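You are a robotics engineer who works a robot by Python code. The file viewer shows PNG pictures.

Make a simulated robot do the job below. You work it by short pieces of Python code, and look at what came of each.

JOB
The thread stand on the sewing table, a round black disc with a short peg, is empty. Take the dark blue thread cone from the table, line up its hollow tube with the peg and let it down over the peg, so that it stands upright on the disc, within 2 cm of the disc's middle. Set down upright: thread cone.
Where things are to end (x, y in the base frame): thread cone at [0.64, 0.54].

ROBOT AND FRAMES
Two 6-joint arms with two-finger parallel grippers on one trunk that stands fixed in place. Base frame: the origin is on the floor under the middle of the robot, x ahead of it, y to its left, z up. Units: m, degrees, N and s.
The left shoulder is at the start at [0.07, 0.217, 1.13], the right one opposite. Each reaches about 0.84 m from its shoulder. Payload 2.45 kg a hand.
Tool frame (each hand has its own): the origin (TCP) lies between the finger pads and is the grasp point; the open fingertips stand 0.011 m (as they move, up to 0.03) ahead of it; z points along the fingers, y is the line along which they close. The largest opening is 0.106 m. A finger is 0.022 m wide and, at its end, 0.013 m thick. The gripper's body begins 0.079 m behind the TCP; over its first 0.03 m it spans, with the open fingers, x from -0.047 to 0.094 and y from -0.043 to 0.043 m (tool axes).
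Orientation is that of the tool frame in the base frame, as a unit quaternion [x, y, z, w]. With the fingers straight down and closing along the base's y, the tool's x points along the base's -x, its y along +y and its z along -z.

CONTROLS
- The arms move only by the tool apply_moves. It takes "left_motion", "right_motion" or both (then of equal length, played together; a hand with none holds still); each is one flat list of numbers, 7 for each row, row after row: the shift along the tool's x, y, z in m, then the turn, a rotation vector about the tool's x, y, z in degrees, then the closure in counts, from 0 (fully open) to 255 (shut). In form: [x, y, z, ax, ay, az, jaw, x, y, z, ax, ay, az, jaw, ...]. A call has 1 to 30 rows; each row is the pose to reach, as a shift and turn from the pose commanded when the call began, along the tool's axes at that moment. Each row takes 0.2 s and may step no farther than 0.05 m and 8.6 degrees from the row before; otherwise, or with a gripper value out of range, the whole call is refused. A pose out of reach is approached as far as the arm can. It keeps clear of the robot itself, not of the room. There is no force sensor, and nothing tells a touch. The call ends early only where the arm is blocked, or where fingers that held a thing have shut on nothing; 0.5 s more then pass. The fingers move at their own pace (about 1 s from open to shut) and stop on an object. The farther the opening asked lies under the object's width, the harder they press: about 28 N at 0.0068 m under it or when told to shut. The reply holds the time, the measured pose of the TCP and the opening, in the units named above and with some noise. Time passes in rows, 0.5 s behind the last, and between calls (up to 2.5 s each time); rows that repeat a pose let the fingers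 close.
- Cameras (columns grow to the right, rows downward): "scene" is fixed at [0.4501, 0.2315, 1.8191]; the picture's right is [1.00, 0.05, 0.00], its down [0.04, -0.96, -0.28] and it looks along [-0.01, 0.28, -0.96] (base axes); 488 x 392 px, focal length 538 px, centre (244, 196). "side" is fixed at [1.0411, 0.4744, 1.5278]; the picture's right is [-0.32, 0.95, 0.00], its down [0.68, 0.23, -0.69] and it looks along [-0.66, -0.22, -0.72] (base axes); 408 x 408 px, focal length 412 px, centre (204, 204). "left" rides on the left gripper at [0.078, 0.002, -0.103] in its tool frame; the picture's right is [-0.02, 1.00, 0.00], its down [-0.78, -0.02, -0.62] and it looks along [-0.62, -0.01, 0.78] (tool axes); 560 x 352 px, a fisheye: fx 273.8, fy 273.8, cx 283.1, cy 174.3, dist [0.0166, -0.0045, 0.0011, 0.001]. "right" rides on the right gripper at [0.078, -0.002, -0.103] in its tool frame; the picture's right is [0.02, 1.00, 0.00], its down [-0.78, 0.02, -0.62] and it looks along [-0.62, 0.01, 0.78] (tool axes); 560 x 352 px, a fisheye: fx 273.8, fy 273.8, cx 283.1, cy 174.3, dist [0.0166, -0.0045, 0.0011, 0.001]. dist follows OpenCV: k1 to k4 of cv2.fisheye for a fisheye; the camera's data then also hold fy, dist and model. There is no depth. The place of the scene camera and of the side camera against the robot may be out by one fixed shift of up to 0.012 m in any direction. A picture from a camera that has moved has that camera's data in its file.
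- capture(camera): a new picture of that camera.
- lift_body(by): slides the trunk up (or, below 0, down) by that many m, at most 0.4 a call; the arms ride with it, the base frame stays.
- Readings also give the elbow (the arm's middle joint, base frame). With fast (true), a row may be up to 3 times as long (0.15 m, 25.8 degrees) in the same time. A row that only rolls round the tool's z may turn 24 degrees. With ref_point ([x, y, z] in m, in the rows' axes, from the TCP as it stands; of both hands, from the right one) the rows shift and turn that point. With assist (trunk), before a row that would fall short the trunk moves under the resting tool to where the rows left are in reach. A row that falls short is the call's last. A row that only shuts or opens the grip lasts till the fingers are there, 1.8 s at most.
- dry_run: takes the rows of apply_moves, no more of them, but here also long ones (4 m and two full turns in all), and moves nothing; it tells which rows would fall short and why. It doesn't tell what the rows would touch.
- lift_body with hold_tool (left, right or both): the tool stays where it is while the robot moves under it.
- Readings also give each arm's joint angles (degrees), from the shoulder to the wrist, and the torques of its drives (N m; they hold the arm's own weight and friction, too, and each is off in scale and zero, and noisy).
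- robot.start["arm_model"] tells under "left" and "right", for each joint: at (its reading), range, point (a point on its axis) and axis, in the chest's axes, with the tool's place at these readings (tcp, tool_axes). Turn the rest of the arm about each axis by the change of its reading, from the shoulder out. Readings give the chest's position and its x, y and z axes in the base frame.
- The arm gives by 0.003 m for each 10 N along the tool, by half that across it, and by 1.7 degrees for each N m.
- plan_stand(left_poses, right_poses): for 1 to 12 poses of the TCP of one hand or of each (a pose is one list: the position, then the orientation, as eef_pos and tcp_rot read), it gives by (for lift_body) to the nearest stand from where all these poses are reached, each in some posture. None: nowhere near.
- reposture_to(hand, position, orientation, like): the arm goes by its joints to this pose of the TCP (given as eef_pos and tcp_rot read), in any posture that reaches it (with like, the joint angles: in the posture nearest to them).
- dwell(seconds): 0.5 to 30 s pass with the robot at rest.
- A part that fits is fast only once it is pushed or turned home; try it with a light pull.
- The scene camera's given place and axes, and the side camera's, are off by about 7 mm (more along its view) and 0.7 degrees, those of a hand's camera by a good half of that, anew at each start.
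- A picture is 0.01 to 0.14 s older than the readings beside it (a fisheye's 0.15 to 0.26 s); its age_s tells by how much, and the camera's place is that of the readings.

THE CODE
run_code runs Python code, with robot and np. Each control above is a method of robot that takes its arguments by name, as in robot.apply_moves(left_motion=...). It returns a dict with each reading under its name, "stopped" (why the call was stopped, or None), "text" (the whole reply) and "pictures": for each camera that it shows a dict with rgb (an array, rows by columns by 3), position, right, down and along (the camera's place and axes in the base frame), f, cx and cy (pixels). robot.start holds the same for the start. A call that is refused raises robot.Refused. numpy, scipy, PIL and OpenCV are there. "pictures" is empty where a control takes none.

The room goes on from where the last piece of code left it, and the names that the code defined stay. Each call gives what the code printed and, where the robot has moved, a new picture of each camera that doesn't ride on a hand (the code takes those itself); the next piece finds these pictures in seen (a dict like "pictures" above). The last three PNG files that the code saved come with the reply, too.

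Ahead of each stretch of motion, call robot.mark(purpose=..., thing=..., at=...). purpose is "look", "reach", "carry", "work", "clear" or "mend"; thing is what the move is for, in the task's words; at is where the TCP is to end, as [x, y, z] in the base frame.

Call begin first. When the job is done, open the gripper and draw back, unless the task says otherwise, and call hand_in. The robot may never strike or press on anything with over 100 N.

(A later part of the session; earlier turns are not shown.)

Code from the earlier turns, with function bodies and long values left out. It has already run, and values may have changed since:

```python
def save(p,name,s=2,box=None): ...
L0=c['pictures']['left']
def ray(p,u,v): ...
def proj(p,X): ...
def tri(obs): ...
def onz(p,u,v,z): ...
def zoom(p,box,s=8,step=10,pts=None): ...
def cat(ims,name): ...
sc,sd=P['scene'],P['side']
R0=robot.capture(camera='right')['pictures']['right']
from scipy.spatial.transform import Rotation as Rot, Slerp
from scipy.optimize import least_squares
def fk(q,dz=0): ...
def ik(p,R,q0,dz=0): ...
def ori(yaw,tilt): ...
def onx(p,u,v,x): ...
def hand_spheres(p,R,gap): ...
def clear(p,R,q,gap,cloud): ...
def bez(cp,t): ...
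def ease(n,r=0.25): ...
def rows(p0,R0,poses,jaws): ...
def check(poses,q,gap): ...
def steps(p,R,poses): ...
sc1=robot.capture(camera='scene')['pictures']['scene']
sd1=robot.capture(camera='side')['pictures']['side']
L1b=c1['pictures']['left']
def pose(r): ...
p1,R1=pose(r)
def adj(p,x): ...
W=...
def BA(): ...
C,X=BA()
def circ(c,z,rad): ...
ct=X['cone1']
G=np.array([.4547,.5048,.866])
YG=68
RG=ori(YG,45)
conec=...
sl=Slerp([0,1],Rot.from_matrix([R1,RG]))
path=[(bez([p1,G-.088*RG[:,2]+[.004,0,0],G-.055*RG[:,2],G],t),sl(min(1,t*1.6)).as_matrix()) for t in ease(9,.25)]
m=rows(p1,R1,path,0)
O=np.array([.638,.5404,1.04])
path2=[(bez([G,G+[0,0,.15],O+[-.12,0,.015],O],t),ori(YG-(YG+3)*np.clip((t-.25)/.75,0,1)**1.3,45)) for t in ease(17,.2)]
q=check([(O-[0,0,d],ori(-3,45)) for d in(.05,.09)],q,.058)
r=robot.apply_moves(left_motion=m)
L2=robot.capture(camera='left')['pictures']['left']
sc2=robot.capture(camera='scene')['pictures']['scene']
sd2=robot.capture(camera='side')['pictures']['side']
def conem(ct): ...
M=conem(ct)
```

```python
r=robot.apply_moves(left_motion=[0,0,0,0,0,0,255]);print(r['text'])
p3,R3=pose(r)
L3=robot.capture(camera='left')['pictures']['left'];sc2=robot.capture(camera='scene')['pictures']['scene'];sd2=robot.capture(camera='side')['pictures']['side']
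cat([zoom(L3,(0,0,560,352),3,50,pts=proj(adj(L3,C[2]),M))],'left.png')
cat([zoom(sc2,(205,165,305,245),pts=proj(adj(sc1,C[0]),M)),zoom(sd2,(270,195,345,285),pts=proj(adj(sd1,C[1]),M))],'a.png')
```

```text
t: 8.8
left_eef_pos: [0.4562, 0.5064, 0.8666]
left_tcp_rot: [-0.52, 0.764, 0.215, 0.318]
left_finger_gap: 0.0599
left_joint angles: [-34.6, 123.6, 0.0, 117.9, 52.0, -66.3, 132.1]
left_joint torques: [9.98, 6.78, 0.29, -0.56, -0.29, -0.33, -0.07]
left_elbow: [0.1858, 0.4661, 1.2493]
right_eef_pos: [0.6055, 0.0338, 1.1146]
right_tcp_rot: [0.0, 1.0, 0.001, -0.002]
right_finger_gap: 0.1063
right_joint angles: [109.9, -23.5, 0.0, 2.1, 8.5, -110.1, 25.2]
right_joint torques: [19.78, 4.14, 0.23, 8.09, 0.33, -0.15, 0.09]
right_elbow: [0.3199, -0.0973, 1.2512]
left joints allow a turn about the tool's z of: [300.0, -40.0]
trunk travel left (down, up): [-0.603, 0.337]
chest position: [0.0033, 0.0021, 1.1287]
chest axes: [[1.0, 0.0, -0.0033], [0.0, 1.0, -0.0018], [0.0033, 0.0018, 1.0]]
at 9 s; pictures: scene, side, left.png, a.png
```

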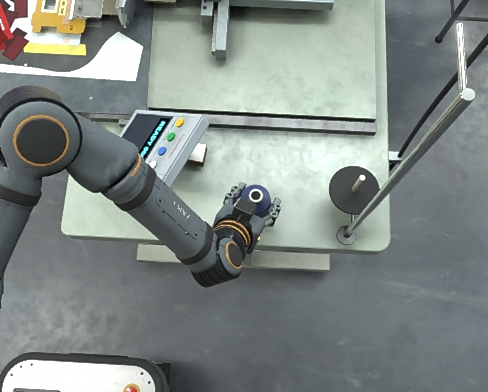

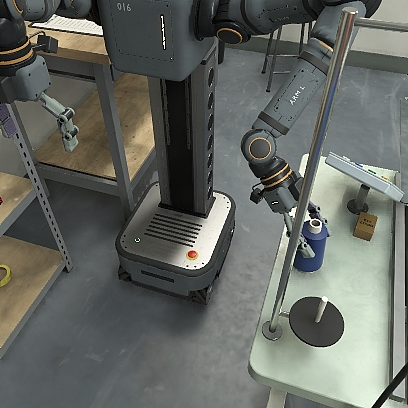

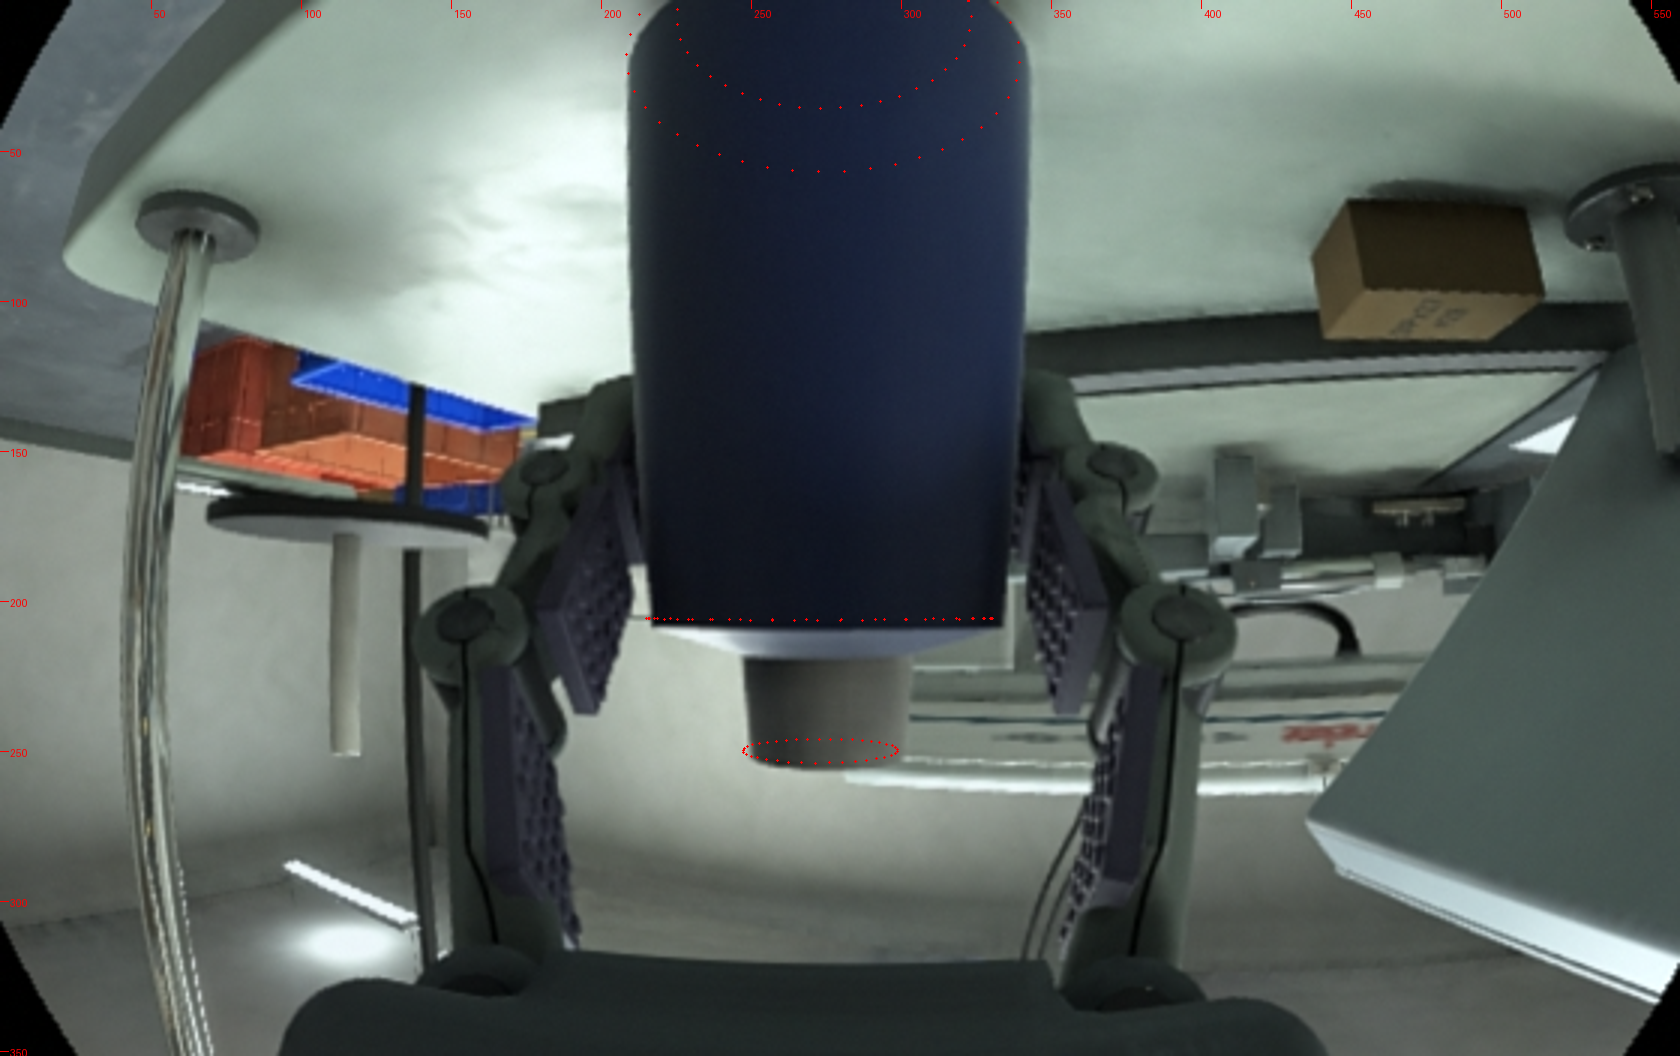

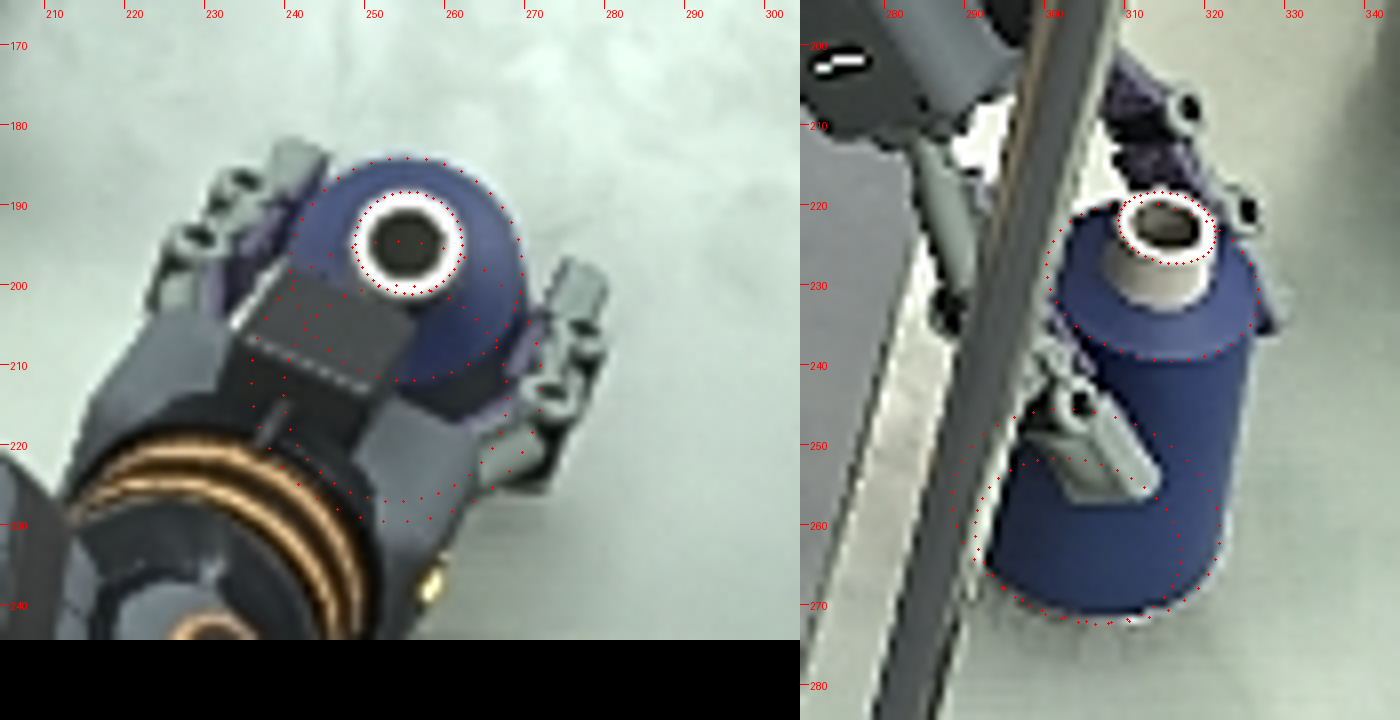

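```python
W['pegtop'].append((2,L3,114.5,251.2));W['pegbase'].append((2,L3,115.2,177.5));W['flange'].append((2,L3,65.2,77.5))
C,X=BA()
YP=7;RP=ori(YP,45)
O=np.array([.6388,.5404,1.04])
from scipy.optimize import brentq
qq=np.array(r['left_joint angles'])
def mk(n):
    out=[]
    for t in ease(n,.22):
        p=bez([G,G+[0,0,.15],O+[-.11,0,.018],O],t)
        s=np.clip((p[0]-G[0])/(O[0]-G[0]),0,1)
        out.append((p,ori(YG-(YG-YP)*s,45)))
    return out
path2=mk(19)
q=check(path2,qq,.06);print(steps(G,RG,path2))
q=check([(O-[0,0,d],RP) for d in(.05,.09)],q,.072)
q=check([(O-[0,0,.09]-d*RP[:,2],RP) for d in(.04,.08,.12)],q,.072)
m=rows(G,RG,path2,255);print(robot.dry_run(left_motion=m)['text'])
```

```text
rms 0.6497571833358639 2.080839811459043
[[-0.0054  0.0037  0.0036]
 [-0.0006  0.001   0.0161]
 [ 0.0039 -0.0014  0.0034]] [[ 0.2073  0.1216 -0.7214]
 [ 0.0669 -0.0059  0.2618]
 [ 0.1604  0.3949 -0.5927]] [ 0.0104  0.0105 -0.016   0.0121  0.0648 -0.0198  0.0117  0.0656 -0.0514]
pegtop [0.6367 0.5408 0.9295] [0.001  0.0011 0.0009]
pegbase [0.6366 0.5408 0.8594] [0.001  0.0011 0.0009]
flange [0.6371 0.4719 0.7803] [0.0012 0.0011 0.001 ]
cone0 [0.3913 0.4771 0.9043] [0.0007 0.0008 0.0008]
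cone1 [0.4544 0.505  0.9042] [0.0005 0.0009 0.0008]
[0.455 0.505 0.87 ] [-35. 124.   0. 117.  53. -66. 131.] 0.0 panel 0.074 pole 0.131
[0.455 0.505 0.88 ] [-32. 122.   0. 118.  53. -67. 129.] 0.0 panel 0.073 pole 0.131
[0.456 0.505 0.897] [-28. 120.   0. 119.  54. -70. 124.] 0.0 panel 0.073 pole 0.130
[0.458 0.506 0.919] [-22. 116.   0. 119.  54. -73. 119.] 0.0 panel 0.075 pole 0.128
[0.463 0.508 0.942] [-17. 112.   0. 119.  55. -76. 112.] 0.0 panel 0.081 pole 0.124
[0.469 0.511 0.963] [-12. 109.   0. 119.  55. -78. 106.] 0.0 panel 0.093 pole 0.119
[0.478 0.514 0.981] [ -8. 108.   0. 118.  56. -78. 100.] 0.0 panel 0.106 pole 0.112
[0.488 0.517 0.997] [ -5. 107.   0. 117.  57. -76.  94.] 0.0 panel 0.120 pole 0.104
[0.499 0.521 1.01 ] [ -4. 107.   0. 115.  58. -74.  88.] 0.0 panel 0.135 pole 0.094
[0.512 0.524 1.021] [ -3. 108.   0. 112.  60. -70.  83.] 0.0 panel 0.140 pole 0.083
[0.527 0.528 1.03 ] [ -3. 110.   0. 110.  63. -64.  77.] 0.0 panel 0.146 pole 0.072
[0.543 0.531 1.036] [ -5. 112.   0. 106.  67. -58.  71.] 0.0 panel 0.152 pole 0.060
[0.56  0.534 1.041] [ -7. 115.   0. 102.  73. -50.  63.] 0.0 panel 0.159 pole 0.047
[0.578 0.537 1.043] [-11. 118.   0.  98.  81. -42.  54.] 0.0 panel 0.165 pole 0.036
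[0.598 0.539 1.044] [-15. 122.   0.  92.  93. -34.  40.] 0.0 panel 0.172 pole 0.026
[0.615 0.54  1.043] [-20. 125.   0.  86. 109. -29.  23.] 0.0 panel 0.179 pole 0.018
[0.628 0.54  1.042] [-24. 128.   0.  82. 125. -26.   8.] 0.0 panel 0.184 pole 0.012
[0.636 0.54  1.04 ] [-27. 129.   0.  79. 135. -25.  -3.] 0.0 panel 0.187 pole 0.009
[0.639 0.54  1.04 ] [-28. 130.   0.  78. 139. -25.  -7.] 0.0 panel 0.188 pole 0.009
[0.024  6.5218]
[0.639 0.54  0.99 ] [-33. 128.   0.  79. 139. -19.  -7.] 0.0 panel 0.168 pole 0.003
[0.639 0.54  0.95 ] [-39. 128.   0.  79. 144. -14. -12.] 0.0 panel 0.161 pole 0.003
[0.611 0.537 0.978] [-26. 119.   0.  87. 113. -21.  10.] 0.0 panel 0.141 pole 0.012
[0.583 0.534 1.007] [ -8. 105.   0.  93.  93. -37.  17.] 0.0 panel 0.128 pole 0.029
[0.555 0.53  1.035] [ 11.  90.   0.  96.  80. -59.  15.] 0.057 panel 0.103 pole 0.054
every row is in reach
at 9 s; pictures: scene, side
```

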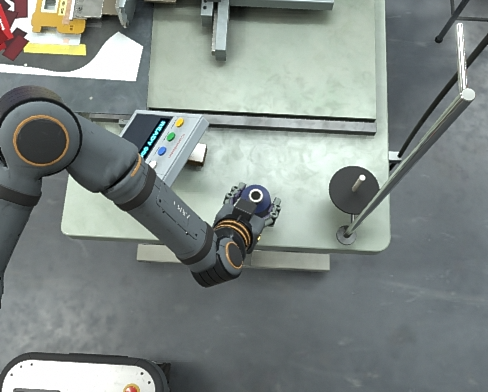

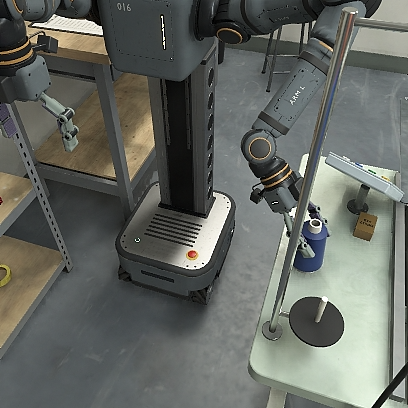

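```python
YP=5;RP=ori(YP,45);O=np.array([.638,.5412,1.04])
path2=mk(18);print(steps(G,RG,path2))
m=rows(G,RG,path2,255)
robot.mark(purpose='carry',thing='dark blue thread cone',at=[.638,.541,.951])
r=robot.apply_moves(left_motion=m);print(r['text'])
p4,R4=pose(r)
def look(p,R):
    global L4,sc4,sd4
    L4=robot.capture(camera='left')['pictures']['left'];sc4=robot.capture(camera='scene')['pictures']['scene'];sd4=robot.capture(camera='side')['pictures']['side']
    Mh=((M-p3)@R3)@R.T+p
    Mh=np.vstack([Mh,circ(X['pegtop'],X['pegtop'][2],.005),circ(X['pegbase'],X['pegbase'][2],.046)])
    cat([zoom(L4,(0,0,560,352),3,50,pts=proj(adj(L4,C[2]),Mh))],'left.png')
    cat([zoom(sc4,(300,115,420,245),7,pts=proj(adj(sc1,C[0]),Mh)),zoom(sd4,(265,205,385,355),7,pts=proj(adj(sd1,C[1]),Mh))],'a.png')
look(p4,R4)
```

```text
[0.0248 7.0229]
t: 13.6
left_eef_pos: [0.6366, 0.5429, 1.0396]
left_tcp_rot: [-0.04, 0.923, 0.017, 0.383]
left_finger_gap: 0.0599
left_joint angles: [-26.1, 127.7, 0.0, 78.2, 138.6, -26.4, -9.8]
left_joint torques: [14.46, 10.67, 0.45, -5.22, -0.05, 1.19, 0.0]
left_elbow: [0.1772, 0.4524, 1.2829]
right_eef_pos: [0.6052, 0.0337, 1.1161]
right_tcp_rot: [0.0, 1.0, 0.001, -0.002]
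right_finger_gap: 0.1063
right_joint angles: [110.0, -23.5, 0.0, 1.9, 8.5, -110.1, 25.2]
right_joint torques: [19.63, 4.46, 0.42, 8.15, 0.37, -0.17, 0.09]
right_elbow: [0.3165, -0.0982, 1.2501]
left joints allow a turn about the tool's z of: [160.0, -180.0]
trunk travel left (down, up): [-0.603, 0.337]
chest position: [0.0038, 0.0032, 1.1295]
chest axes: [[1.0, 0.0, -0.0037], [0.0, 1.0, -0.0023], [0.0037, 0.0023, 1.0]]
at 14 s; pictures: scene, side, left.png, a.png
```

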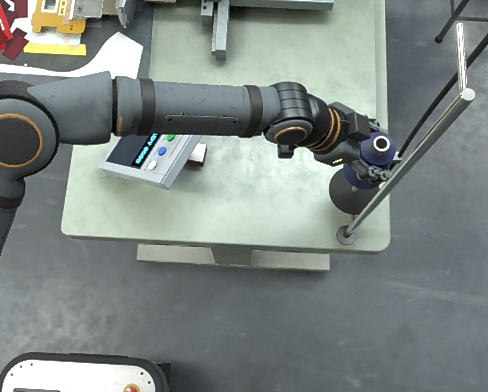

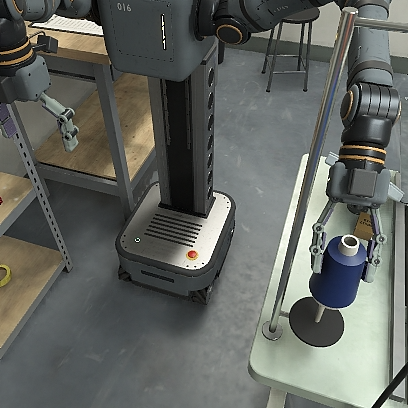

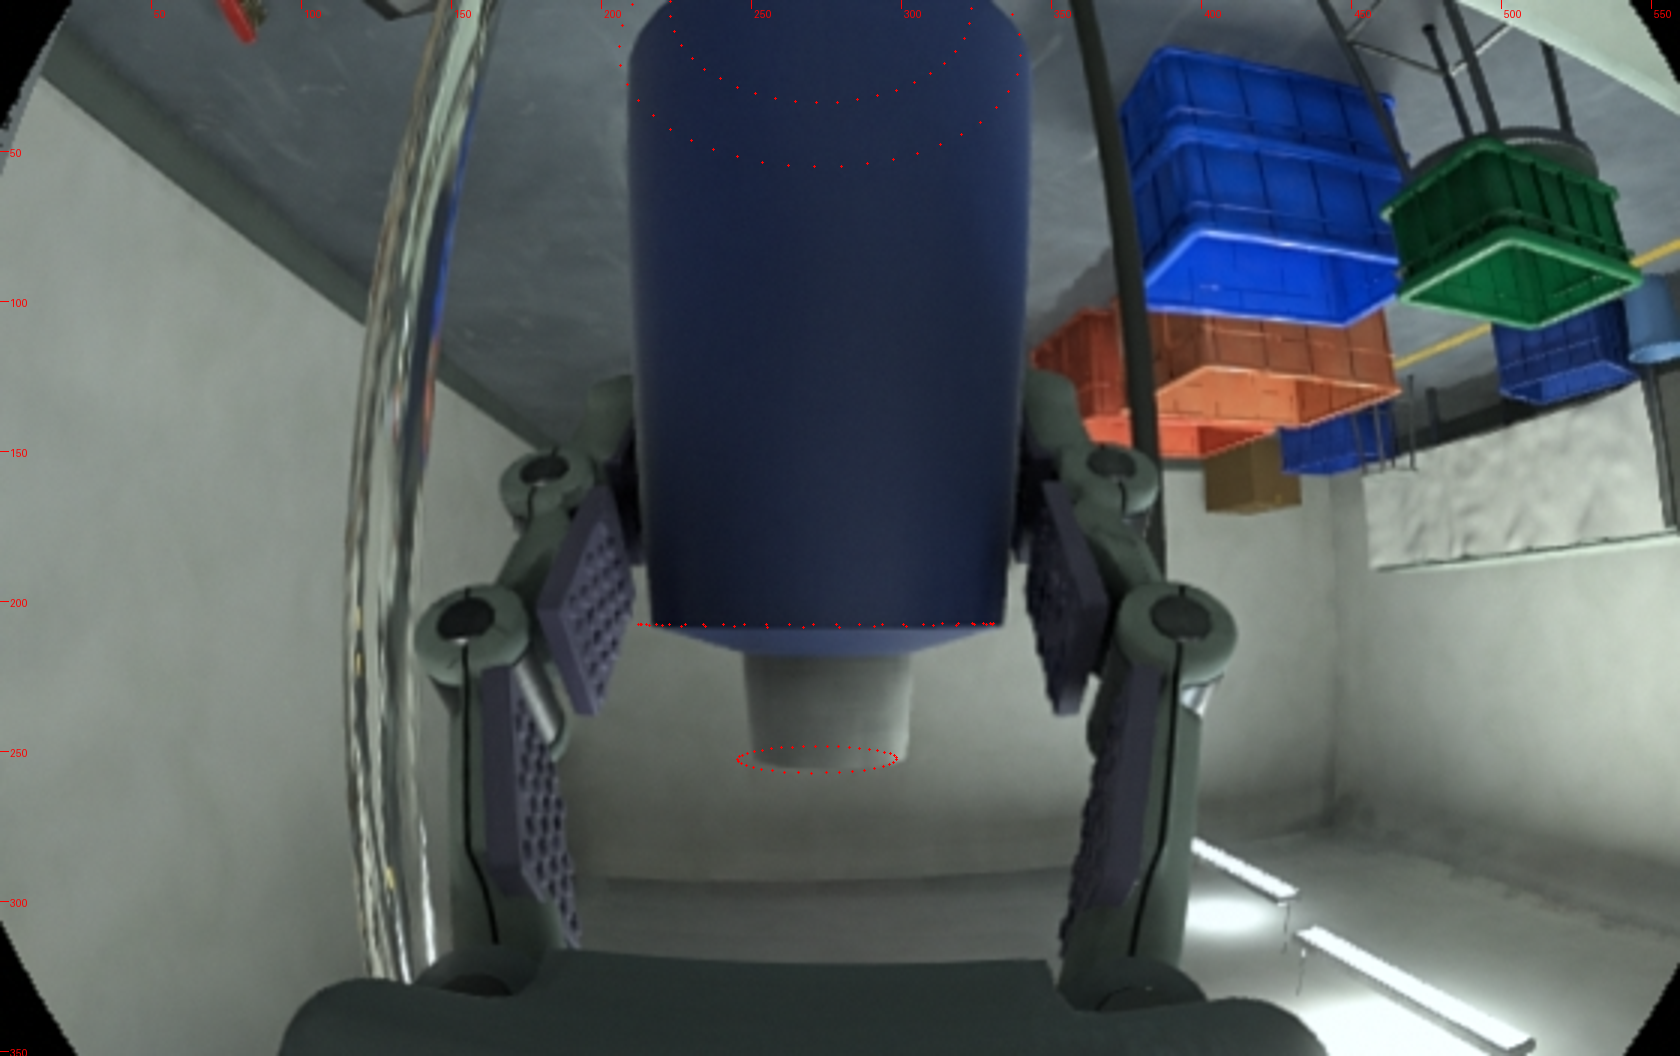

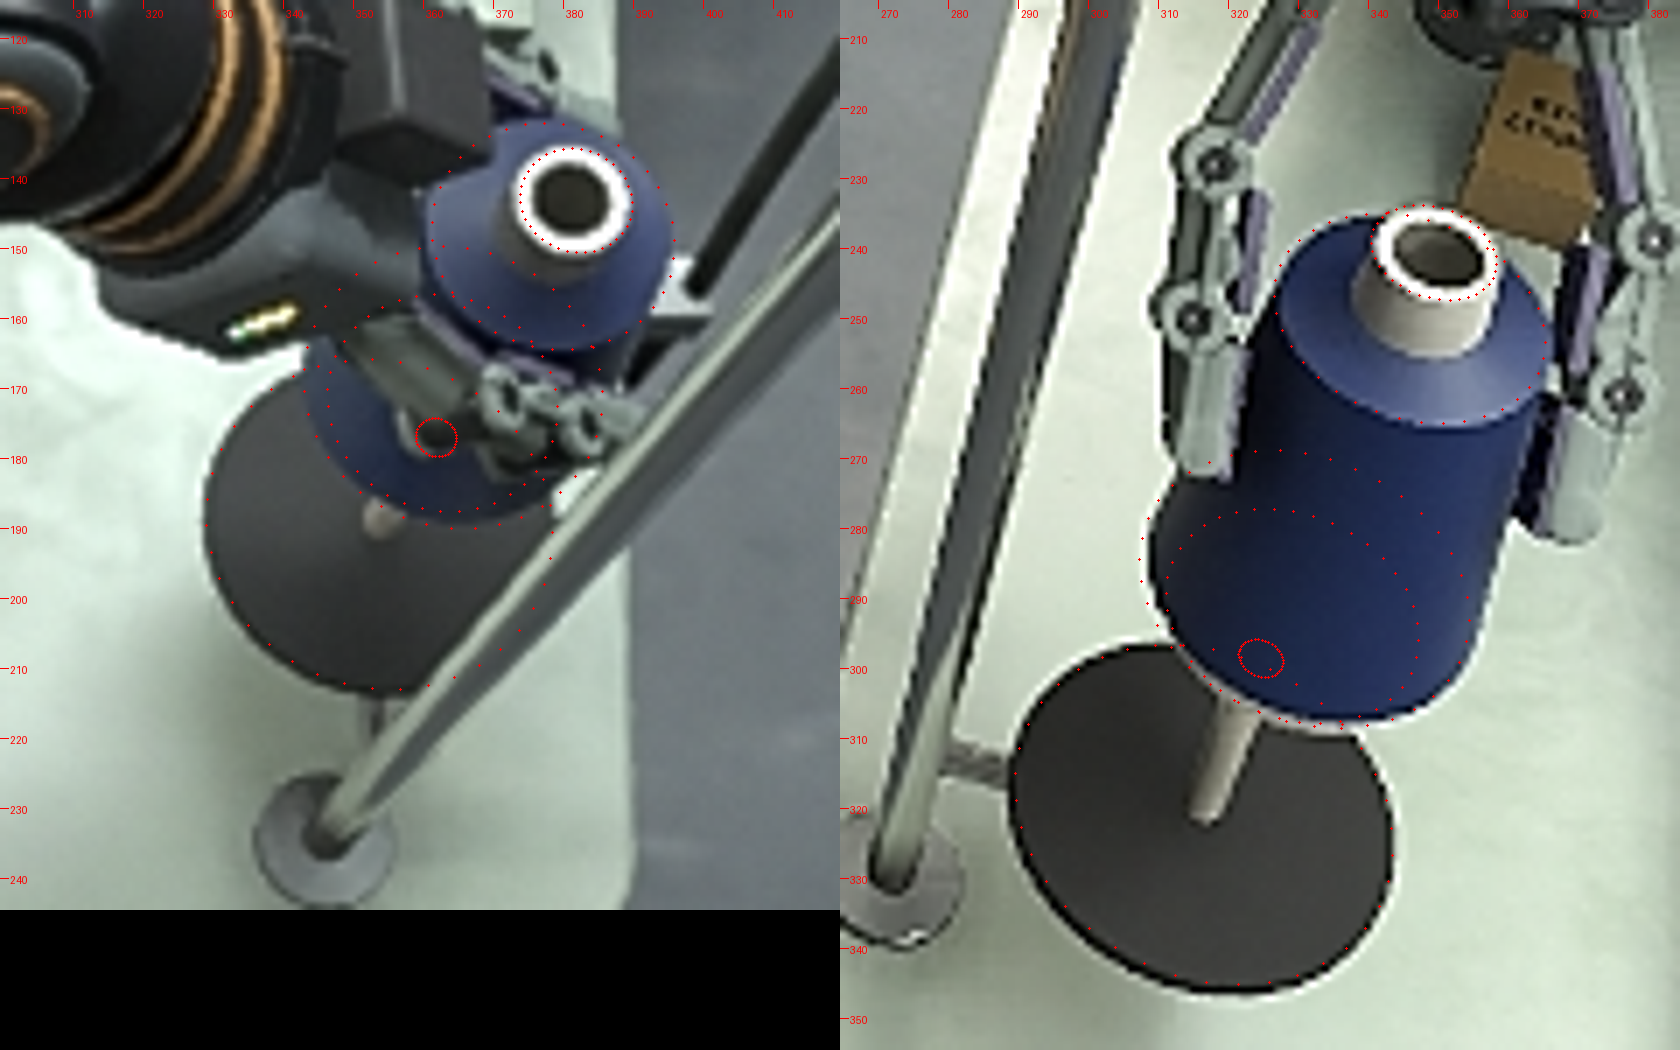

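```python
print(tri([(adj(sc1,C[0]),381.2,143.0),(adj(sd1,C[1]),350,240.7)]))
E=O+[.0015,-.0015,-.0905]
path3=[(O+(E-O)*[min(1,5*t),min(1,5*t),t],RP) for t in [.05,.15,.28,.42,.56,.69,.8,.89,.95,.985,1]]
robot.mark(purpose='carry',thing='dark blue thread cone',at=[.638,.541,.9495])
r=robot.apply_moves(left_motion=rows(O,RP,path3,255));print(r['text'])
p5,R5=pose(r);look(p5,R5)
R5c=robot.capture(camera='right')['pictures']['right'];cat([zoom(R0,(470,55,560,160),8),zoom(R5c,(470,55,560,160),8)],'b.png')
```

```text
(array([0.6338, 0.5443, 1.076 ]), [array([-0. , -0.1]), array([-0.2,  0. ])])
t: 16.3
left_eef_pos: [0.639, 0.5422, 0.9523]
left_tcp_rot: [-0.041, 0.923, 0.017, 0.383]
left_finger_gap: 0.0599
left_joint angles: [-37.8, 127.3, 0.0, 78.9, 147.2, -14.6, -17.3]
left_joint torques: [11.62, 9.22, 0.24, -3.59, 0.05, 0.59, -0.11]
left_elbow: [0.2056, 0.4532, 1.2505]
right_eef_pos: [0.6051, 0.0331, 1.1166]
right_tcp_rot: [0.0, 1.0, 0.001, -0.001]
right_finger_gap: 0.1063
right_joint angles: [109.9, -23.5, 0.0, 2.0, 8.5, -110.1, 25.2]
right_joint torques: [19.4, 4.31, 0.46, 8.24, 0.29, -0.14, 0.08]
right_elbow: [0.3165, -0.0982, 1.2501]
left joints allow a turn about the tool's z of: [150.0, -190.0]
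trunk travel left (down, up): [-0.603, 0.337]
chest position: [0.0038, 0.0021, 1.1288]
chest axes: [[1.0, 0.0001, -0.0028], [-0.0001, 1.0, -0.0019], [0.0028, 0.0019, 1.0]]
at 16 s; pictures: scene, side, left.png, a.png, b.png
```

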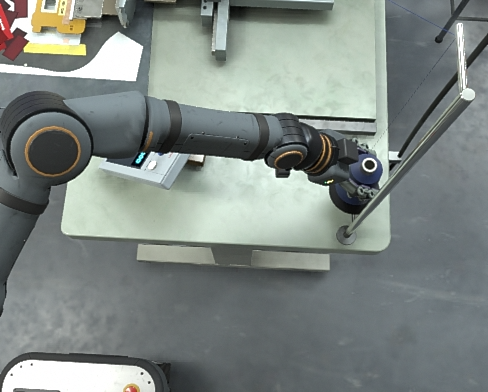

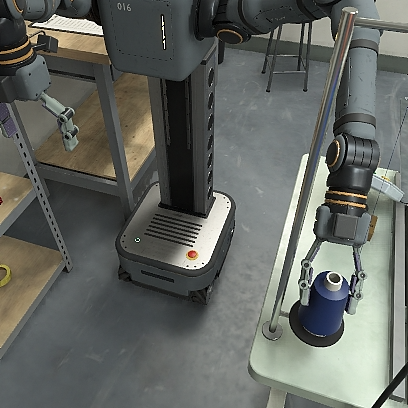

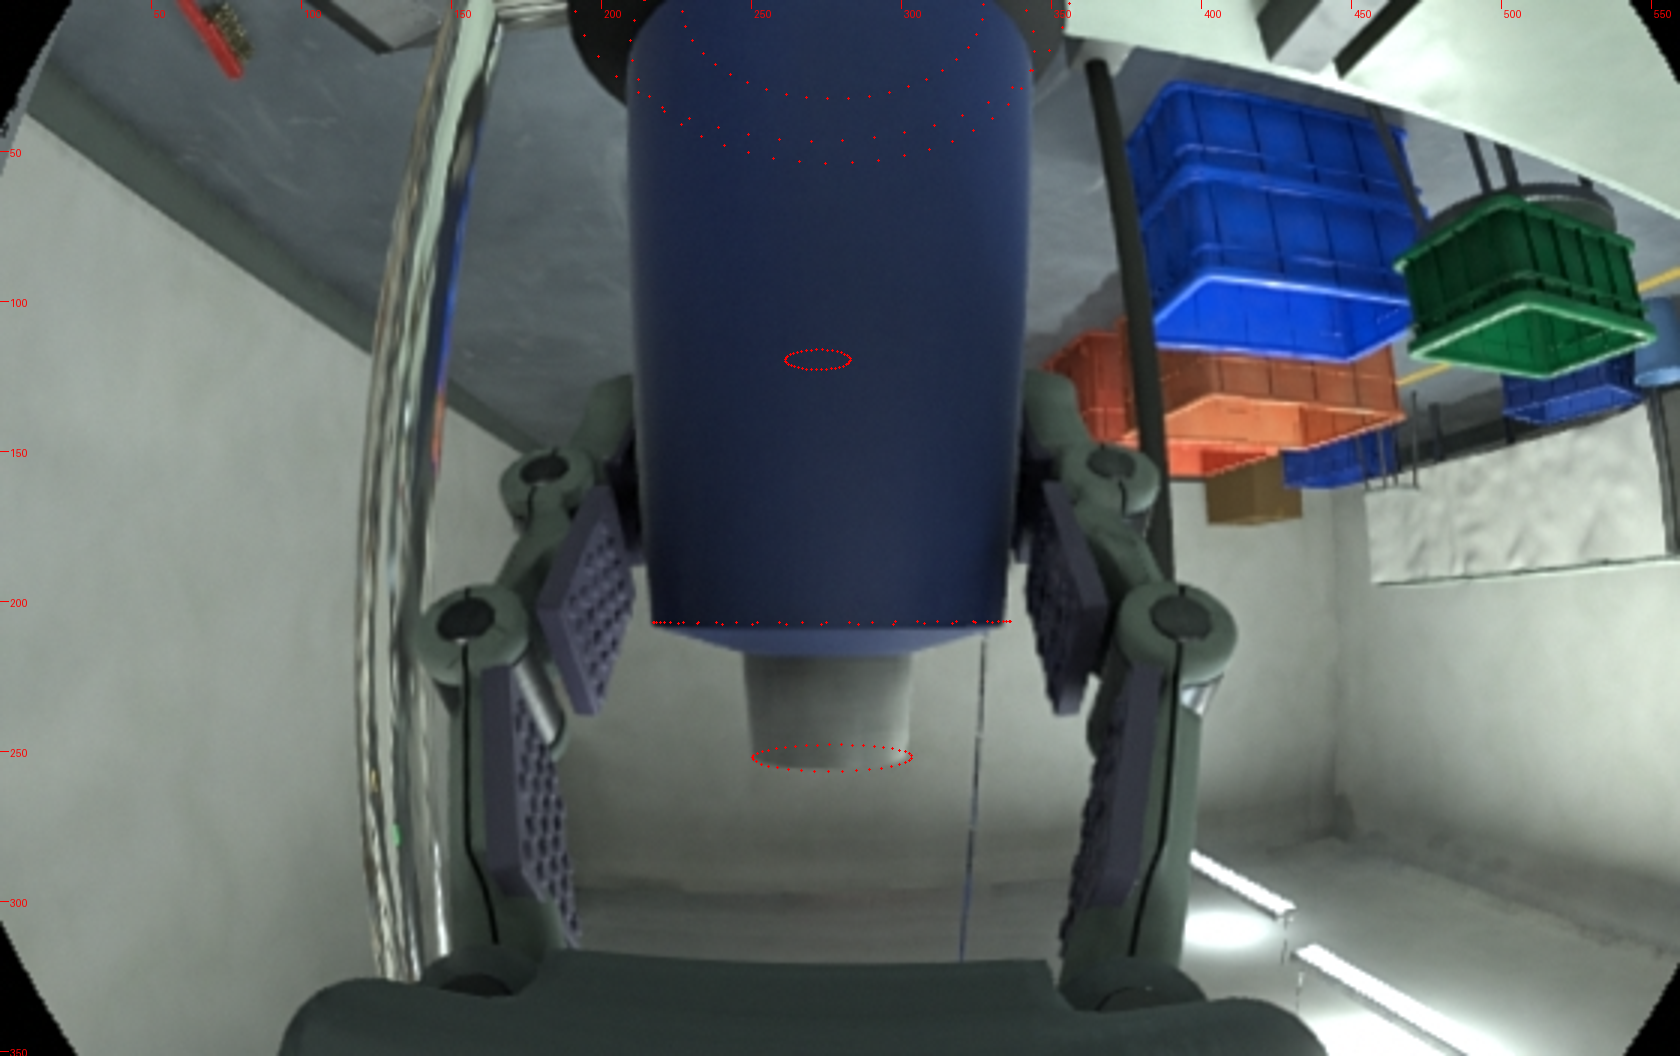

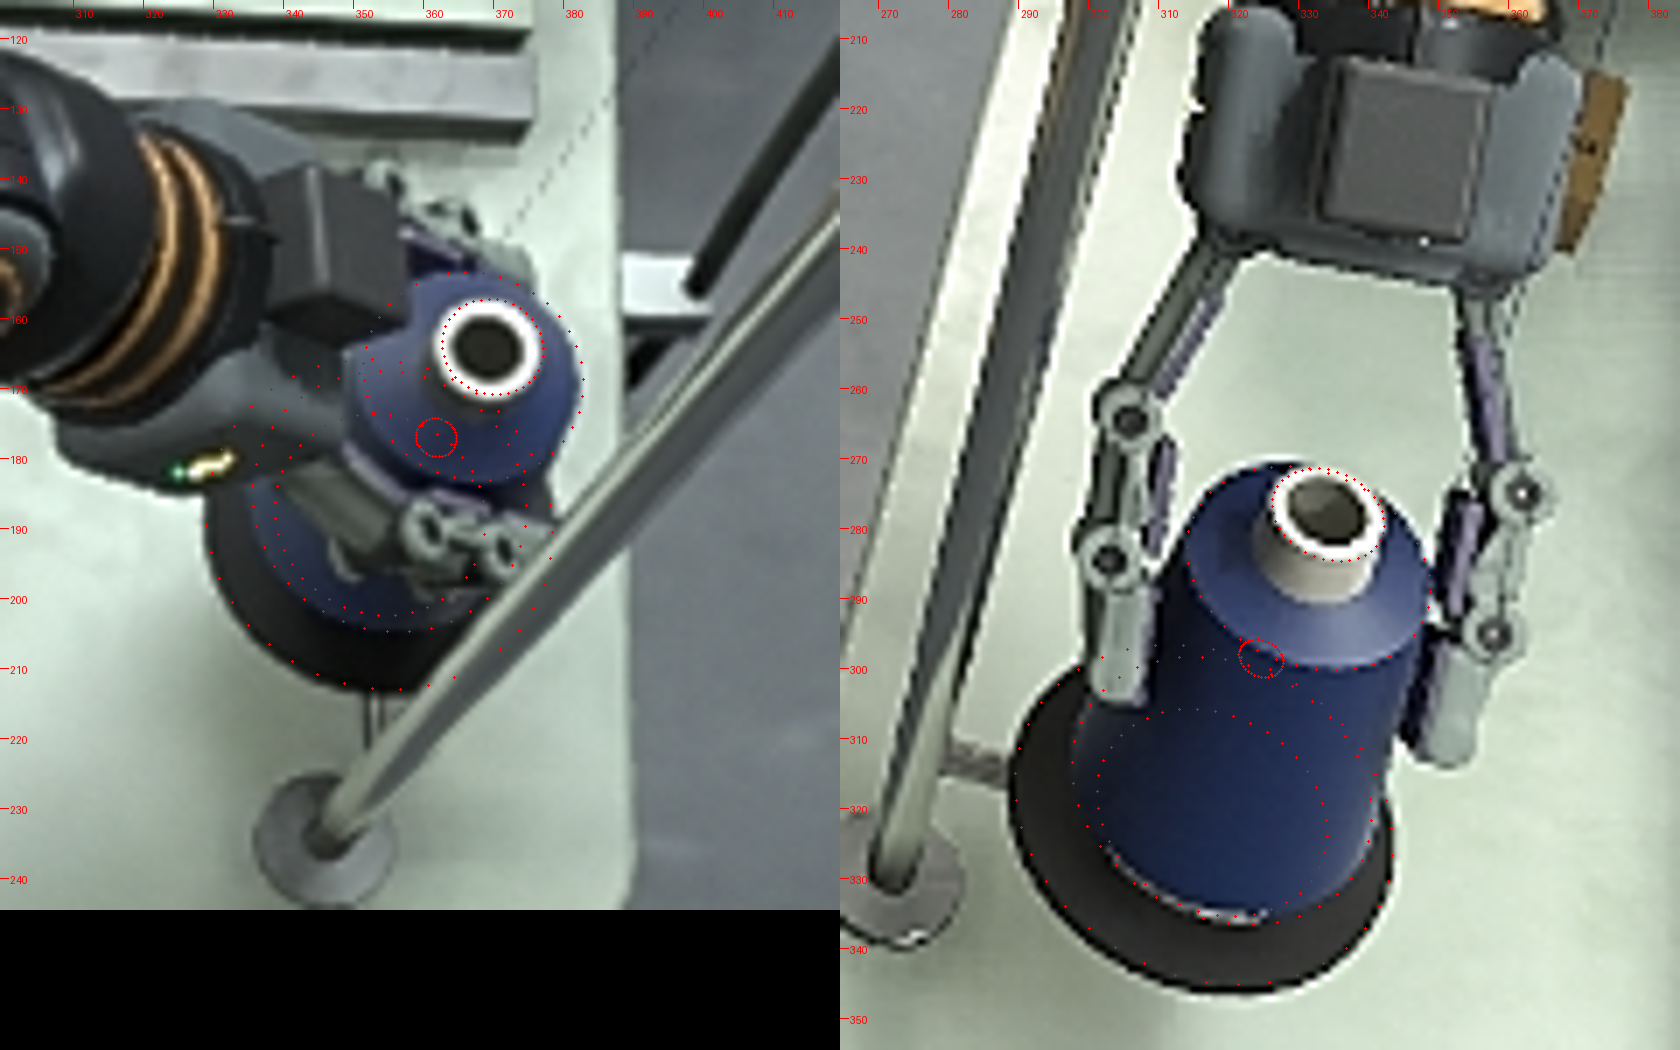

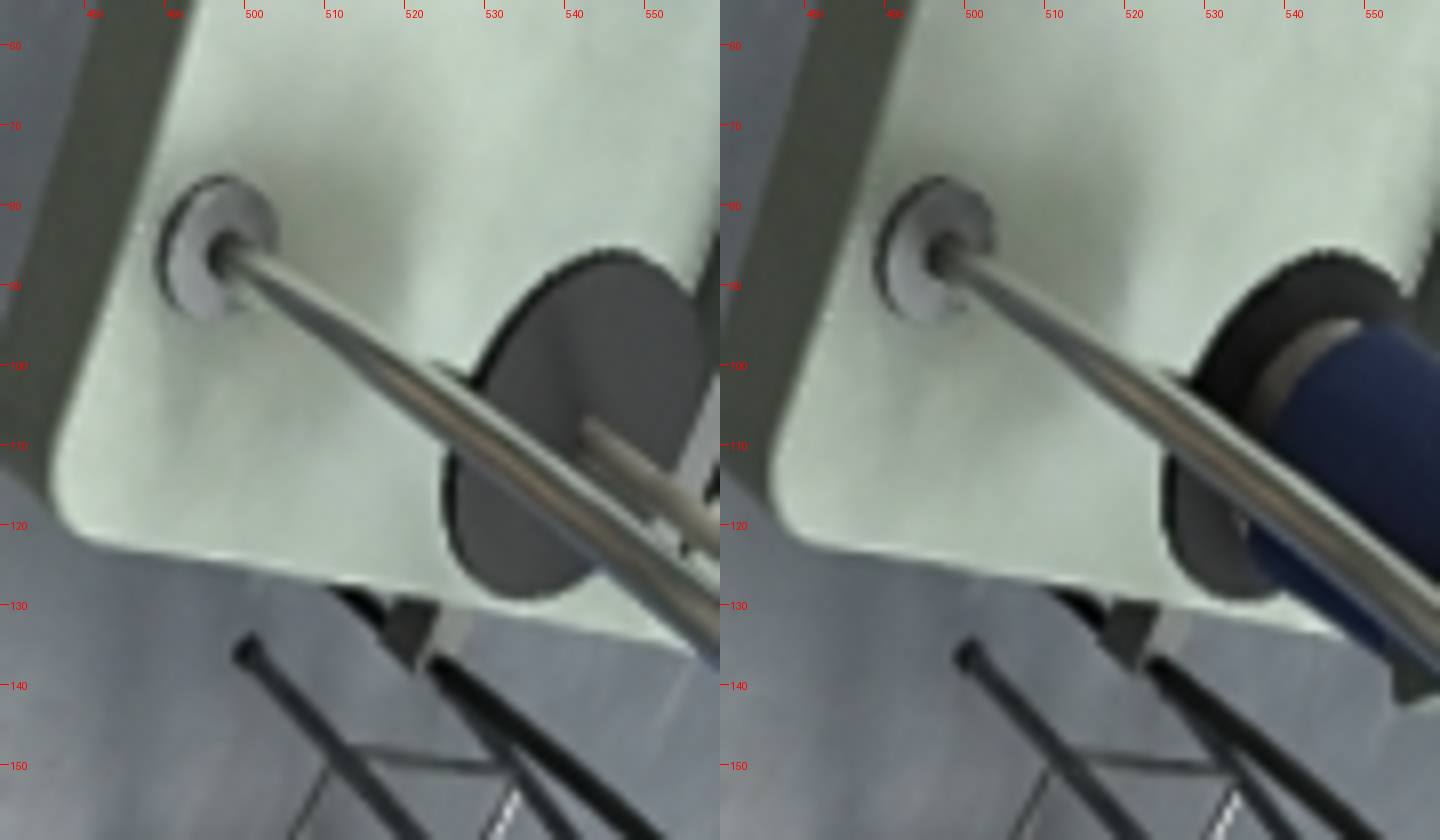

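```python
fw=np.array([np.cos(np.radians(YP)),np.sin(np.radians(YP)),0])
B=E-.105*fw+[0,0,.025]
ts=ease(8,.3)
path4=[(E+(B-E)*t,RP) for t in ts];jaws=[80 if t<.6 else int(80*(1-t)/.4) for t in ts]
check(path4,np.array(r['left_joint angles']),.073);print(jaws)
m=rows(E,RP,path4,jaws);d=robot.dry_run(left_motion=m);print(d['text'])
robot.mark(purpose='clear',thing='dark blue thread cone',at=list(map(float,B)))
r=robot.apply_moves(left_motion=[0,0,0,0,0,0,80]);print(r['left_finger_gap'],r['left_eef_pos'])
if .067<r['left_finger_gap']<.082 and 'every row' in d['text']:
    r=robot.apply_moves(left_motion=m);print(r['text'])
L6=robot.capture(camera='left')['pictures']['left'];sc6=robot.capture(camera='scene')['pictures']['scene'];sd6=robot.capture(camera='side')['pictures']['side']
Mf=conem(X['pegbase']+[0,0,.13])
save(L6,'left.png',2.5)
cat([zoom(sc6,(300,115,420,245),7,pts=proj(adj(sc1,C[0]),Mf)),zoom(sd6,(265,235,385,365),7,pts=proj(adj(sd1,C[1]),Mf))],'a.png')
```

```text
[0.636 0.539 0.95 ] [-38. 127.   0.  79. 148. -15. -18.] 0.0 panel 0.156 pole 0.004
[0.624 0.538 0.953] [-34. 124.   0.  82. 135. -16.  -8.] 0.0 panel 0.146 pole 0.010
[0.606 0.537 0.958] [-27. 117.   0.  87. 114. -20.   5.] 0.0 panel 0.130 pole 0.014
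[0.587 0.535 0.962] [-17. 107.   0.  91.  97. -28.  13.] 0.0 panel 0.114 pole 0.027
[0.569 0.534 0.966] [ -1.  90.   0.  94.  81. -46.  13.] 0.028 panel 0.077 pole 0.042
[0.55  0.532 0.971] [  1.  90.   0.  95.  81. -50.  13.] 0.1 panel 0.081 pole 0.059
[0.539 0.531 0.974] [  2.  90.   0.  95.  82. -53.  13.] 0.144 panel 0.075 pole 0.070
[0.535 0.531 0.974] [  2.  90.   0.  95.  82. -54.  13.] 0.158 panel 0.072 pole 0.074
[80, 80, 80, 80, 64, 29, 7, 0]
left hand would fall short: row 5, 6, 7, 8 (row 5: the arm can't take that pose from this posture; short by 0.01 m and 0.0 degrees; the last pose is in reach with the trunk moved by -0.2 m; with assist the robot looks for a place from which the rows are in reach)
0.0728 [0.6408, 0.5427, 0.9517]
at 18 s; pictures: scene, side, left.png, a.png
```

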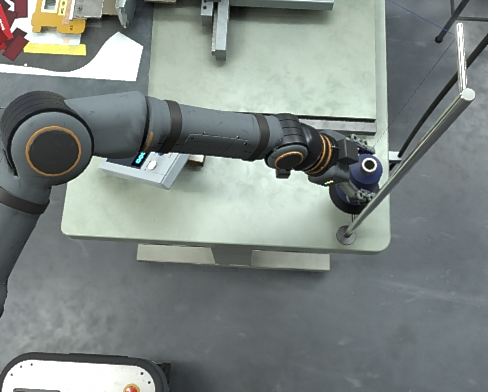

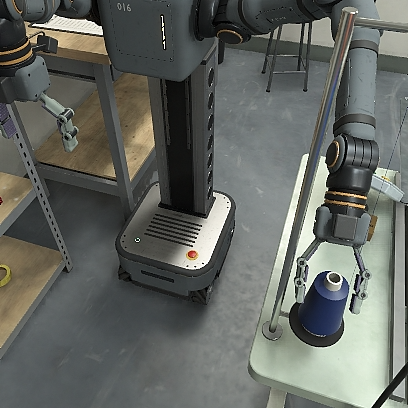

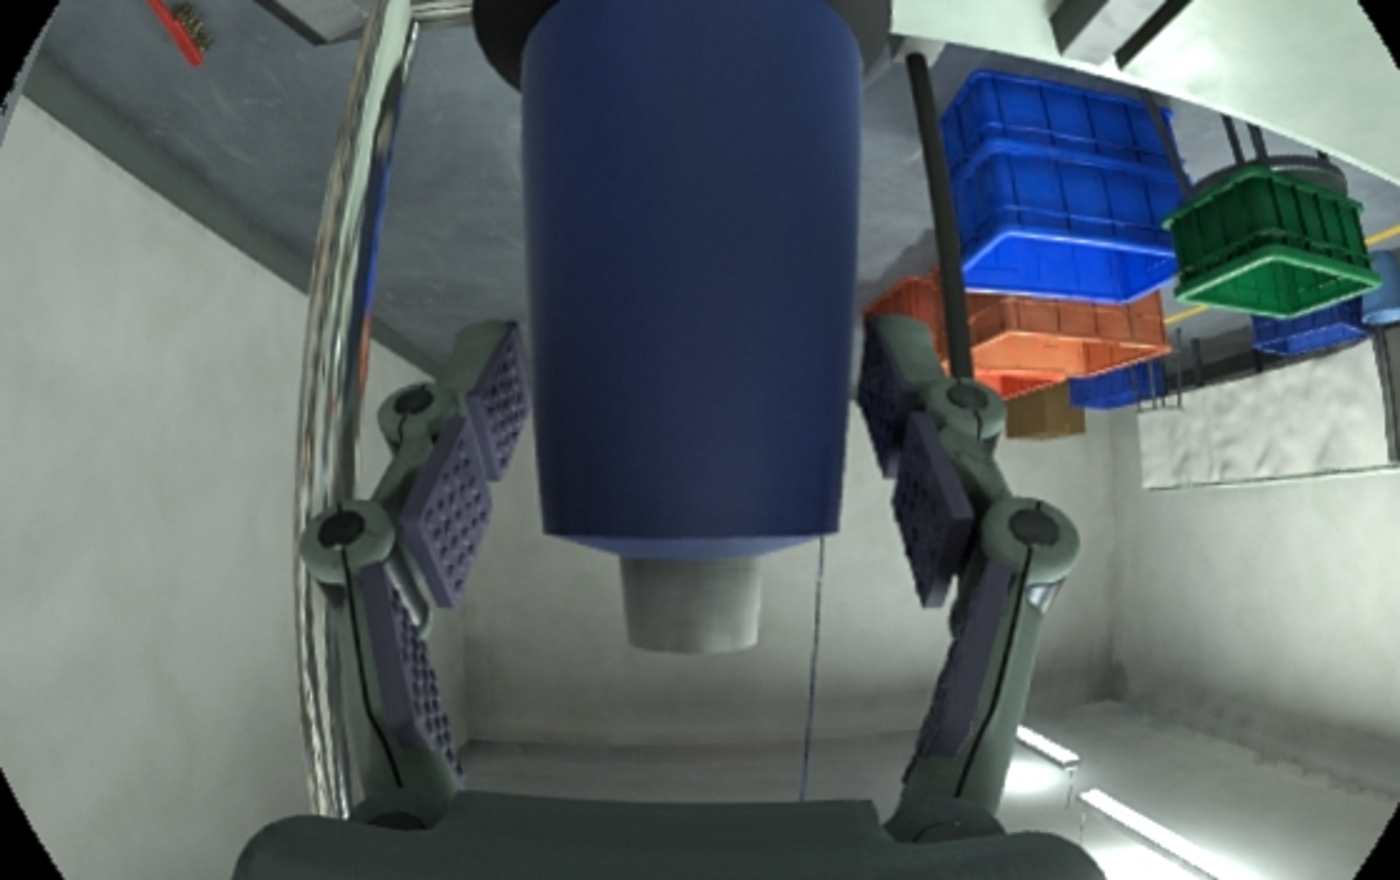

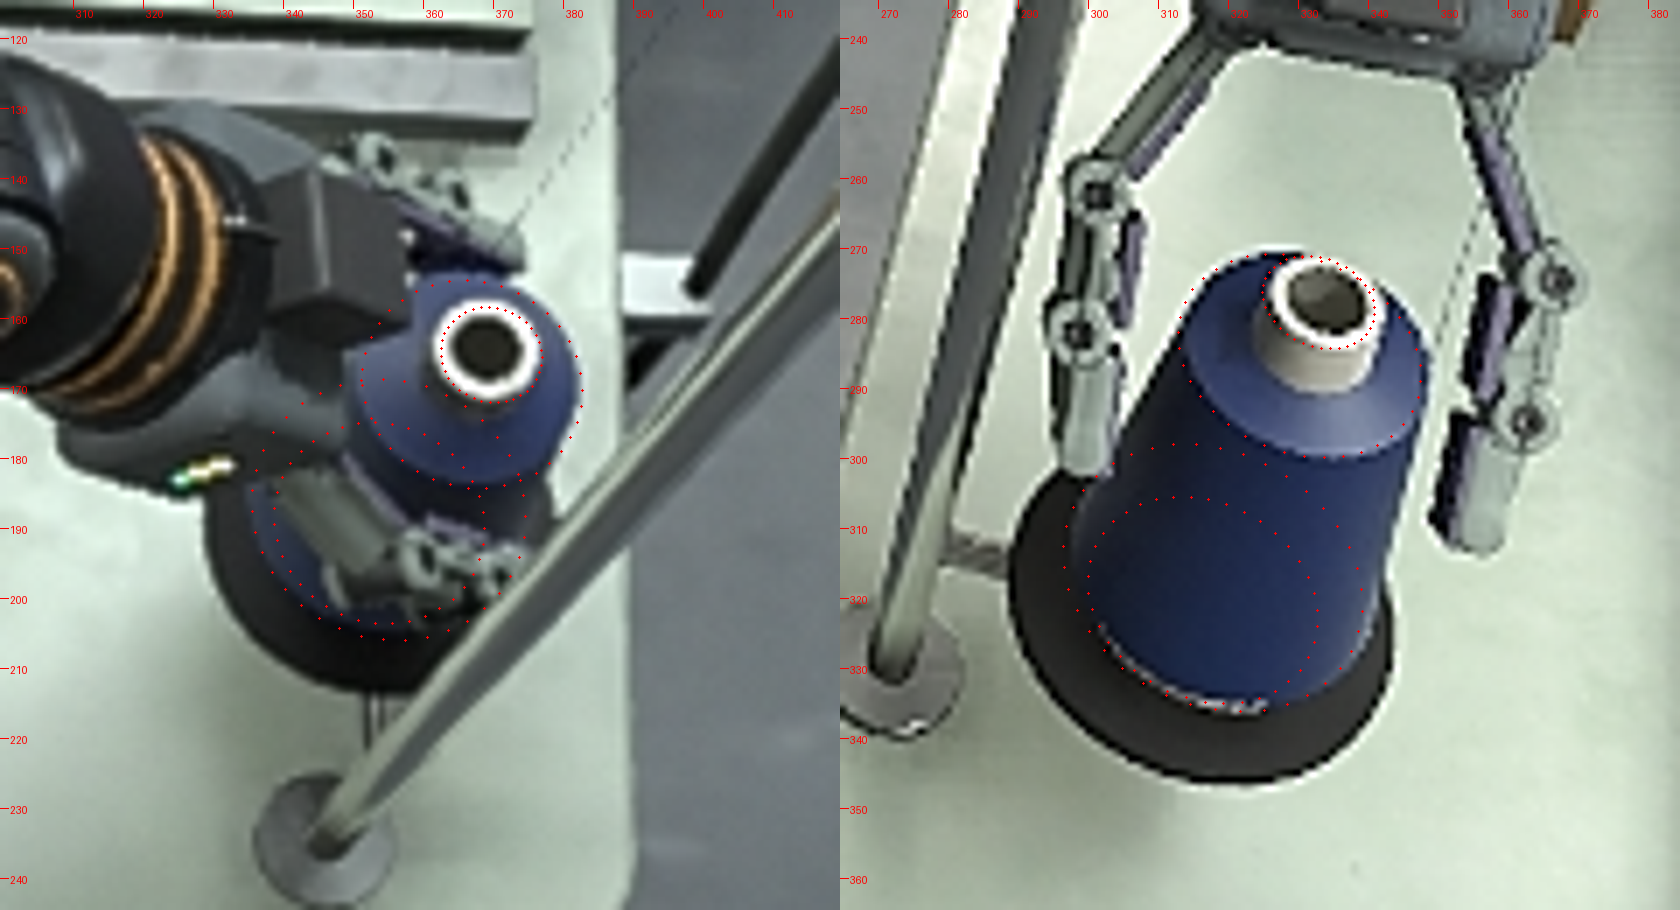

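```python
cf=np.array([E[0]-.002,E[1],0])
conef=np.vstack([circ(cf,z+.0835,np.interp(z,[.786,.884,.8845,.904],[.036,.0265,.013,.012])) for z in np.arange(.786,.905,.002)])
B=np.array([.525,.515,1.0])
ts=ease(10,.25)
path4=[(bez([E,E-.06*fw+[0,0,.04],B],t),ori(YP+33*np.clip((t-.2)/.8,0,1)**1.2,45)) for t in ts]
jaws=[80 if t<.6 else int(80*(1-t)/.4) for t in ts]
q=np.array(r['left_joint angles'])
for (a,b),j in zip(path4,jaws):
    g=.106*(1-j/255);q=check([(a,b)],q,g);print('   cone',round(min(np.linalg.norm(conef-c,axis=1).min()-rr for c,rr in hand_spheres(a,b,g)),4),j)
print('now',round(min(np.linalg.norm(conef-c,axis=1).min()-rr for c,rr in hand_spheres(E,RP,.073)),4),steps(E,RP,path4))
m=rows(E,RP,path4,jaws);d=robot.dry_run(left_motion=m);print(d['text'])
```

```text
[0.636 0.539 0.952] [-38. 127.   0.  79. 149. -15. -19.] 0.0 panel 0.157 pole 0.004
   cone 0.0034 80
[0.627 0.538 0.958] [-34. 125.   0.  81. 137. -16. -10.] 0.0 panel 0.149 pole 0.010
   cone 0.0024 80
[0.611 0.536 0.967] [-28. 119.   0.  86. 117. -20.   5.] 0.0 panel 0.138 pole 0.011
   cone 0.0055 80
[0.596 0.534 0.975] [-20. 114.   0.  92.  94. -26.  26.] 0.0 panel 0.131 pole 0.017
   cone 0.0126 80
[0.581 0.531 0.982] [-13. 107.   0.  97.  78. -36.  39.] 0.0 panel 0.126 pole 0.026
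   cone 0.0202 80
[0.566 0.527 0.988] [ -4.  98.   0. 102.  67. -49.  46.] 0.0 panel 0.113 pole 0.034
   cone 0.0299 73
[0.551 0.523 0.993] [  3.  90.   0. 106.  58. -62.  51.] 0.011 panel 0.087 pole 0.040
   cone 0.0411 47
[0.537 0.519 0.997] [  4.  90.   0. 110.  54. -68.  59.] 0.017 panel 0.089 pole 0.047
   cone 0.051 21
[0.528 0.516 0.999] [  4.  90.   0. 112.  52. -72.  64.] 0.015 panel 0.091 pole 0.057
   cone 0.067 5
[0.525 0.515 1.   ] [  4.  90.   0. 112.  52. -73.  65.] 0.014 panel 0.091 pole 0.058
   cone 0.0687 0
now 0.0042 [0.0181 6.2054]
left hand would fall short: row 7, 8, 9, 10 (row 7: the arm can't take that pose from this posture; short by 0.017 m and 6.0 degrees; the last pose is in reach with the trunk moved by -0.05 m; with assist the robot looks for a place from which the rows are in reach)
at 18 s; pictures: scene, side
```

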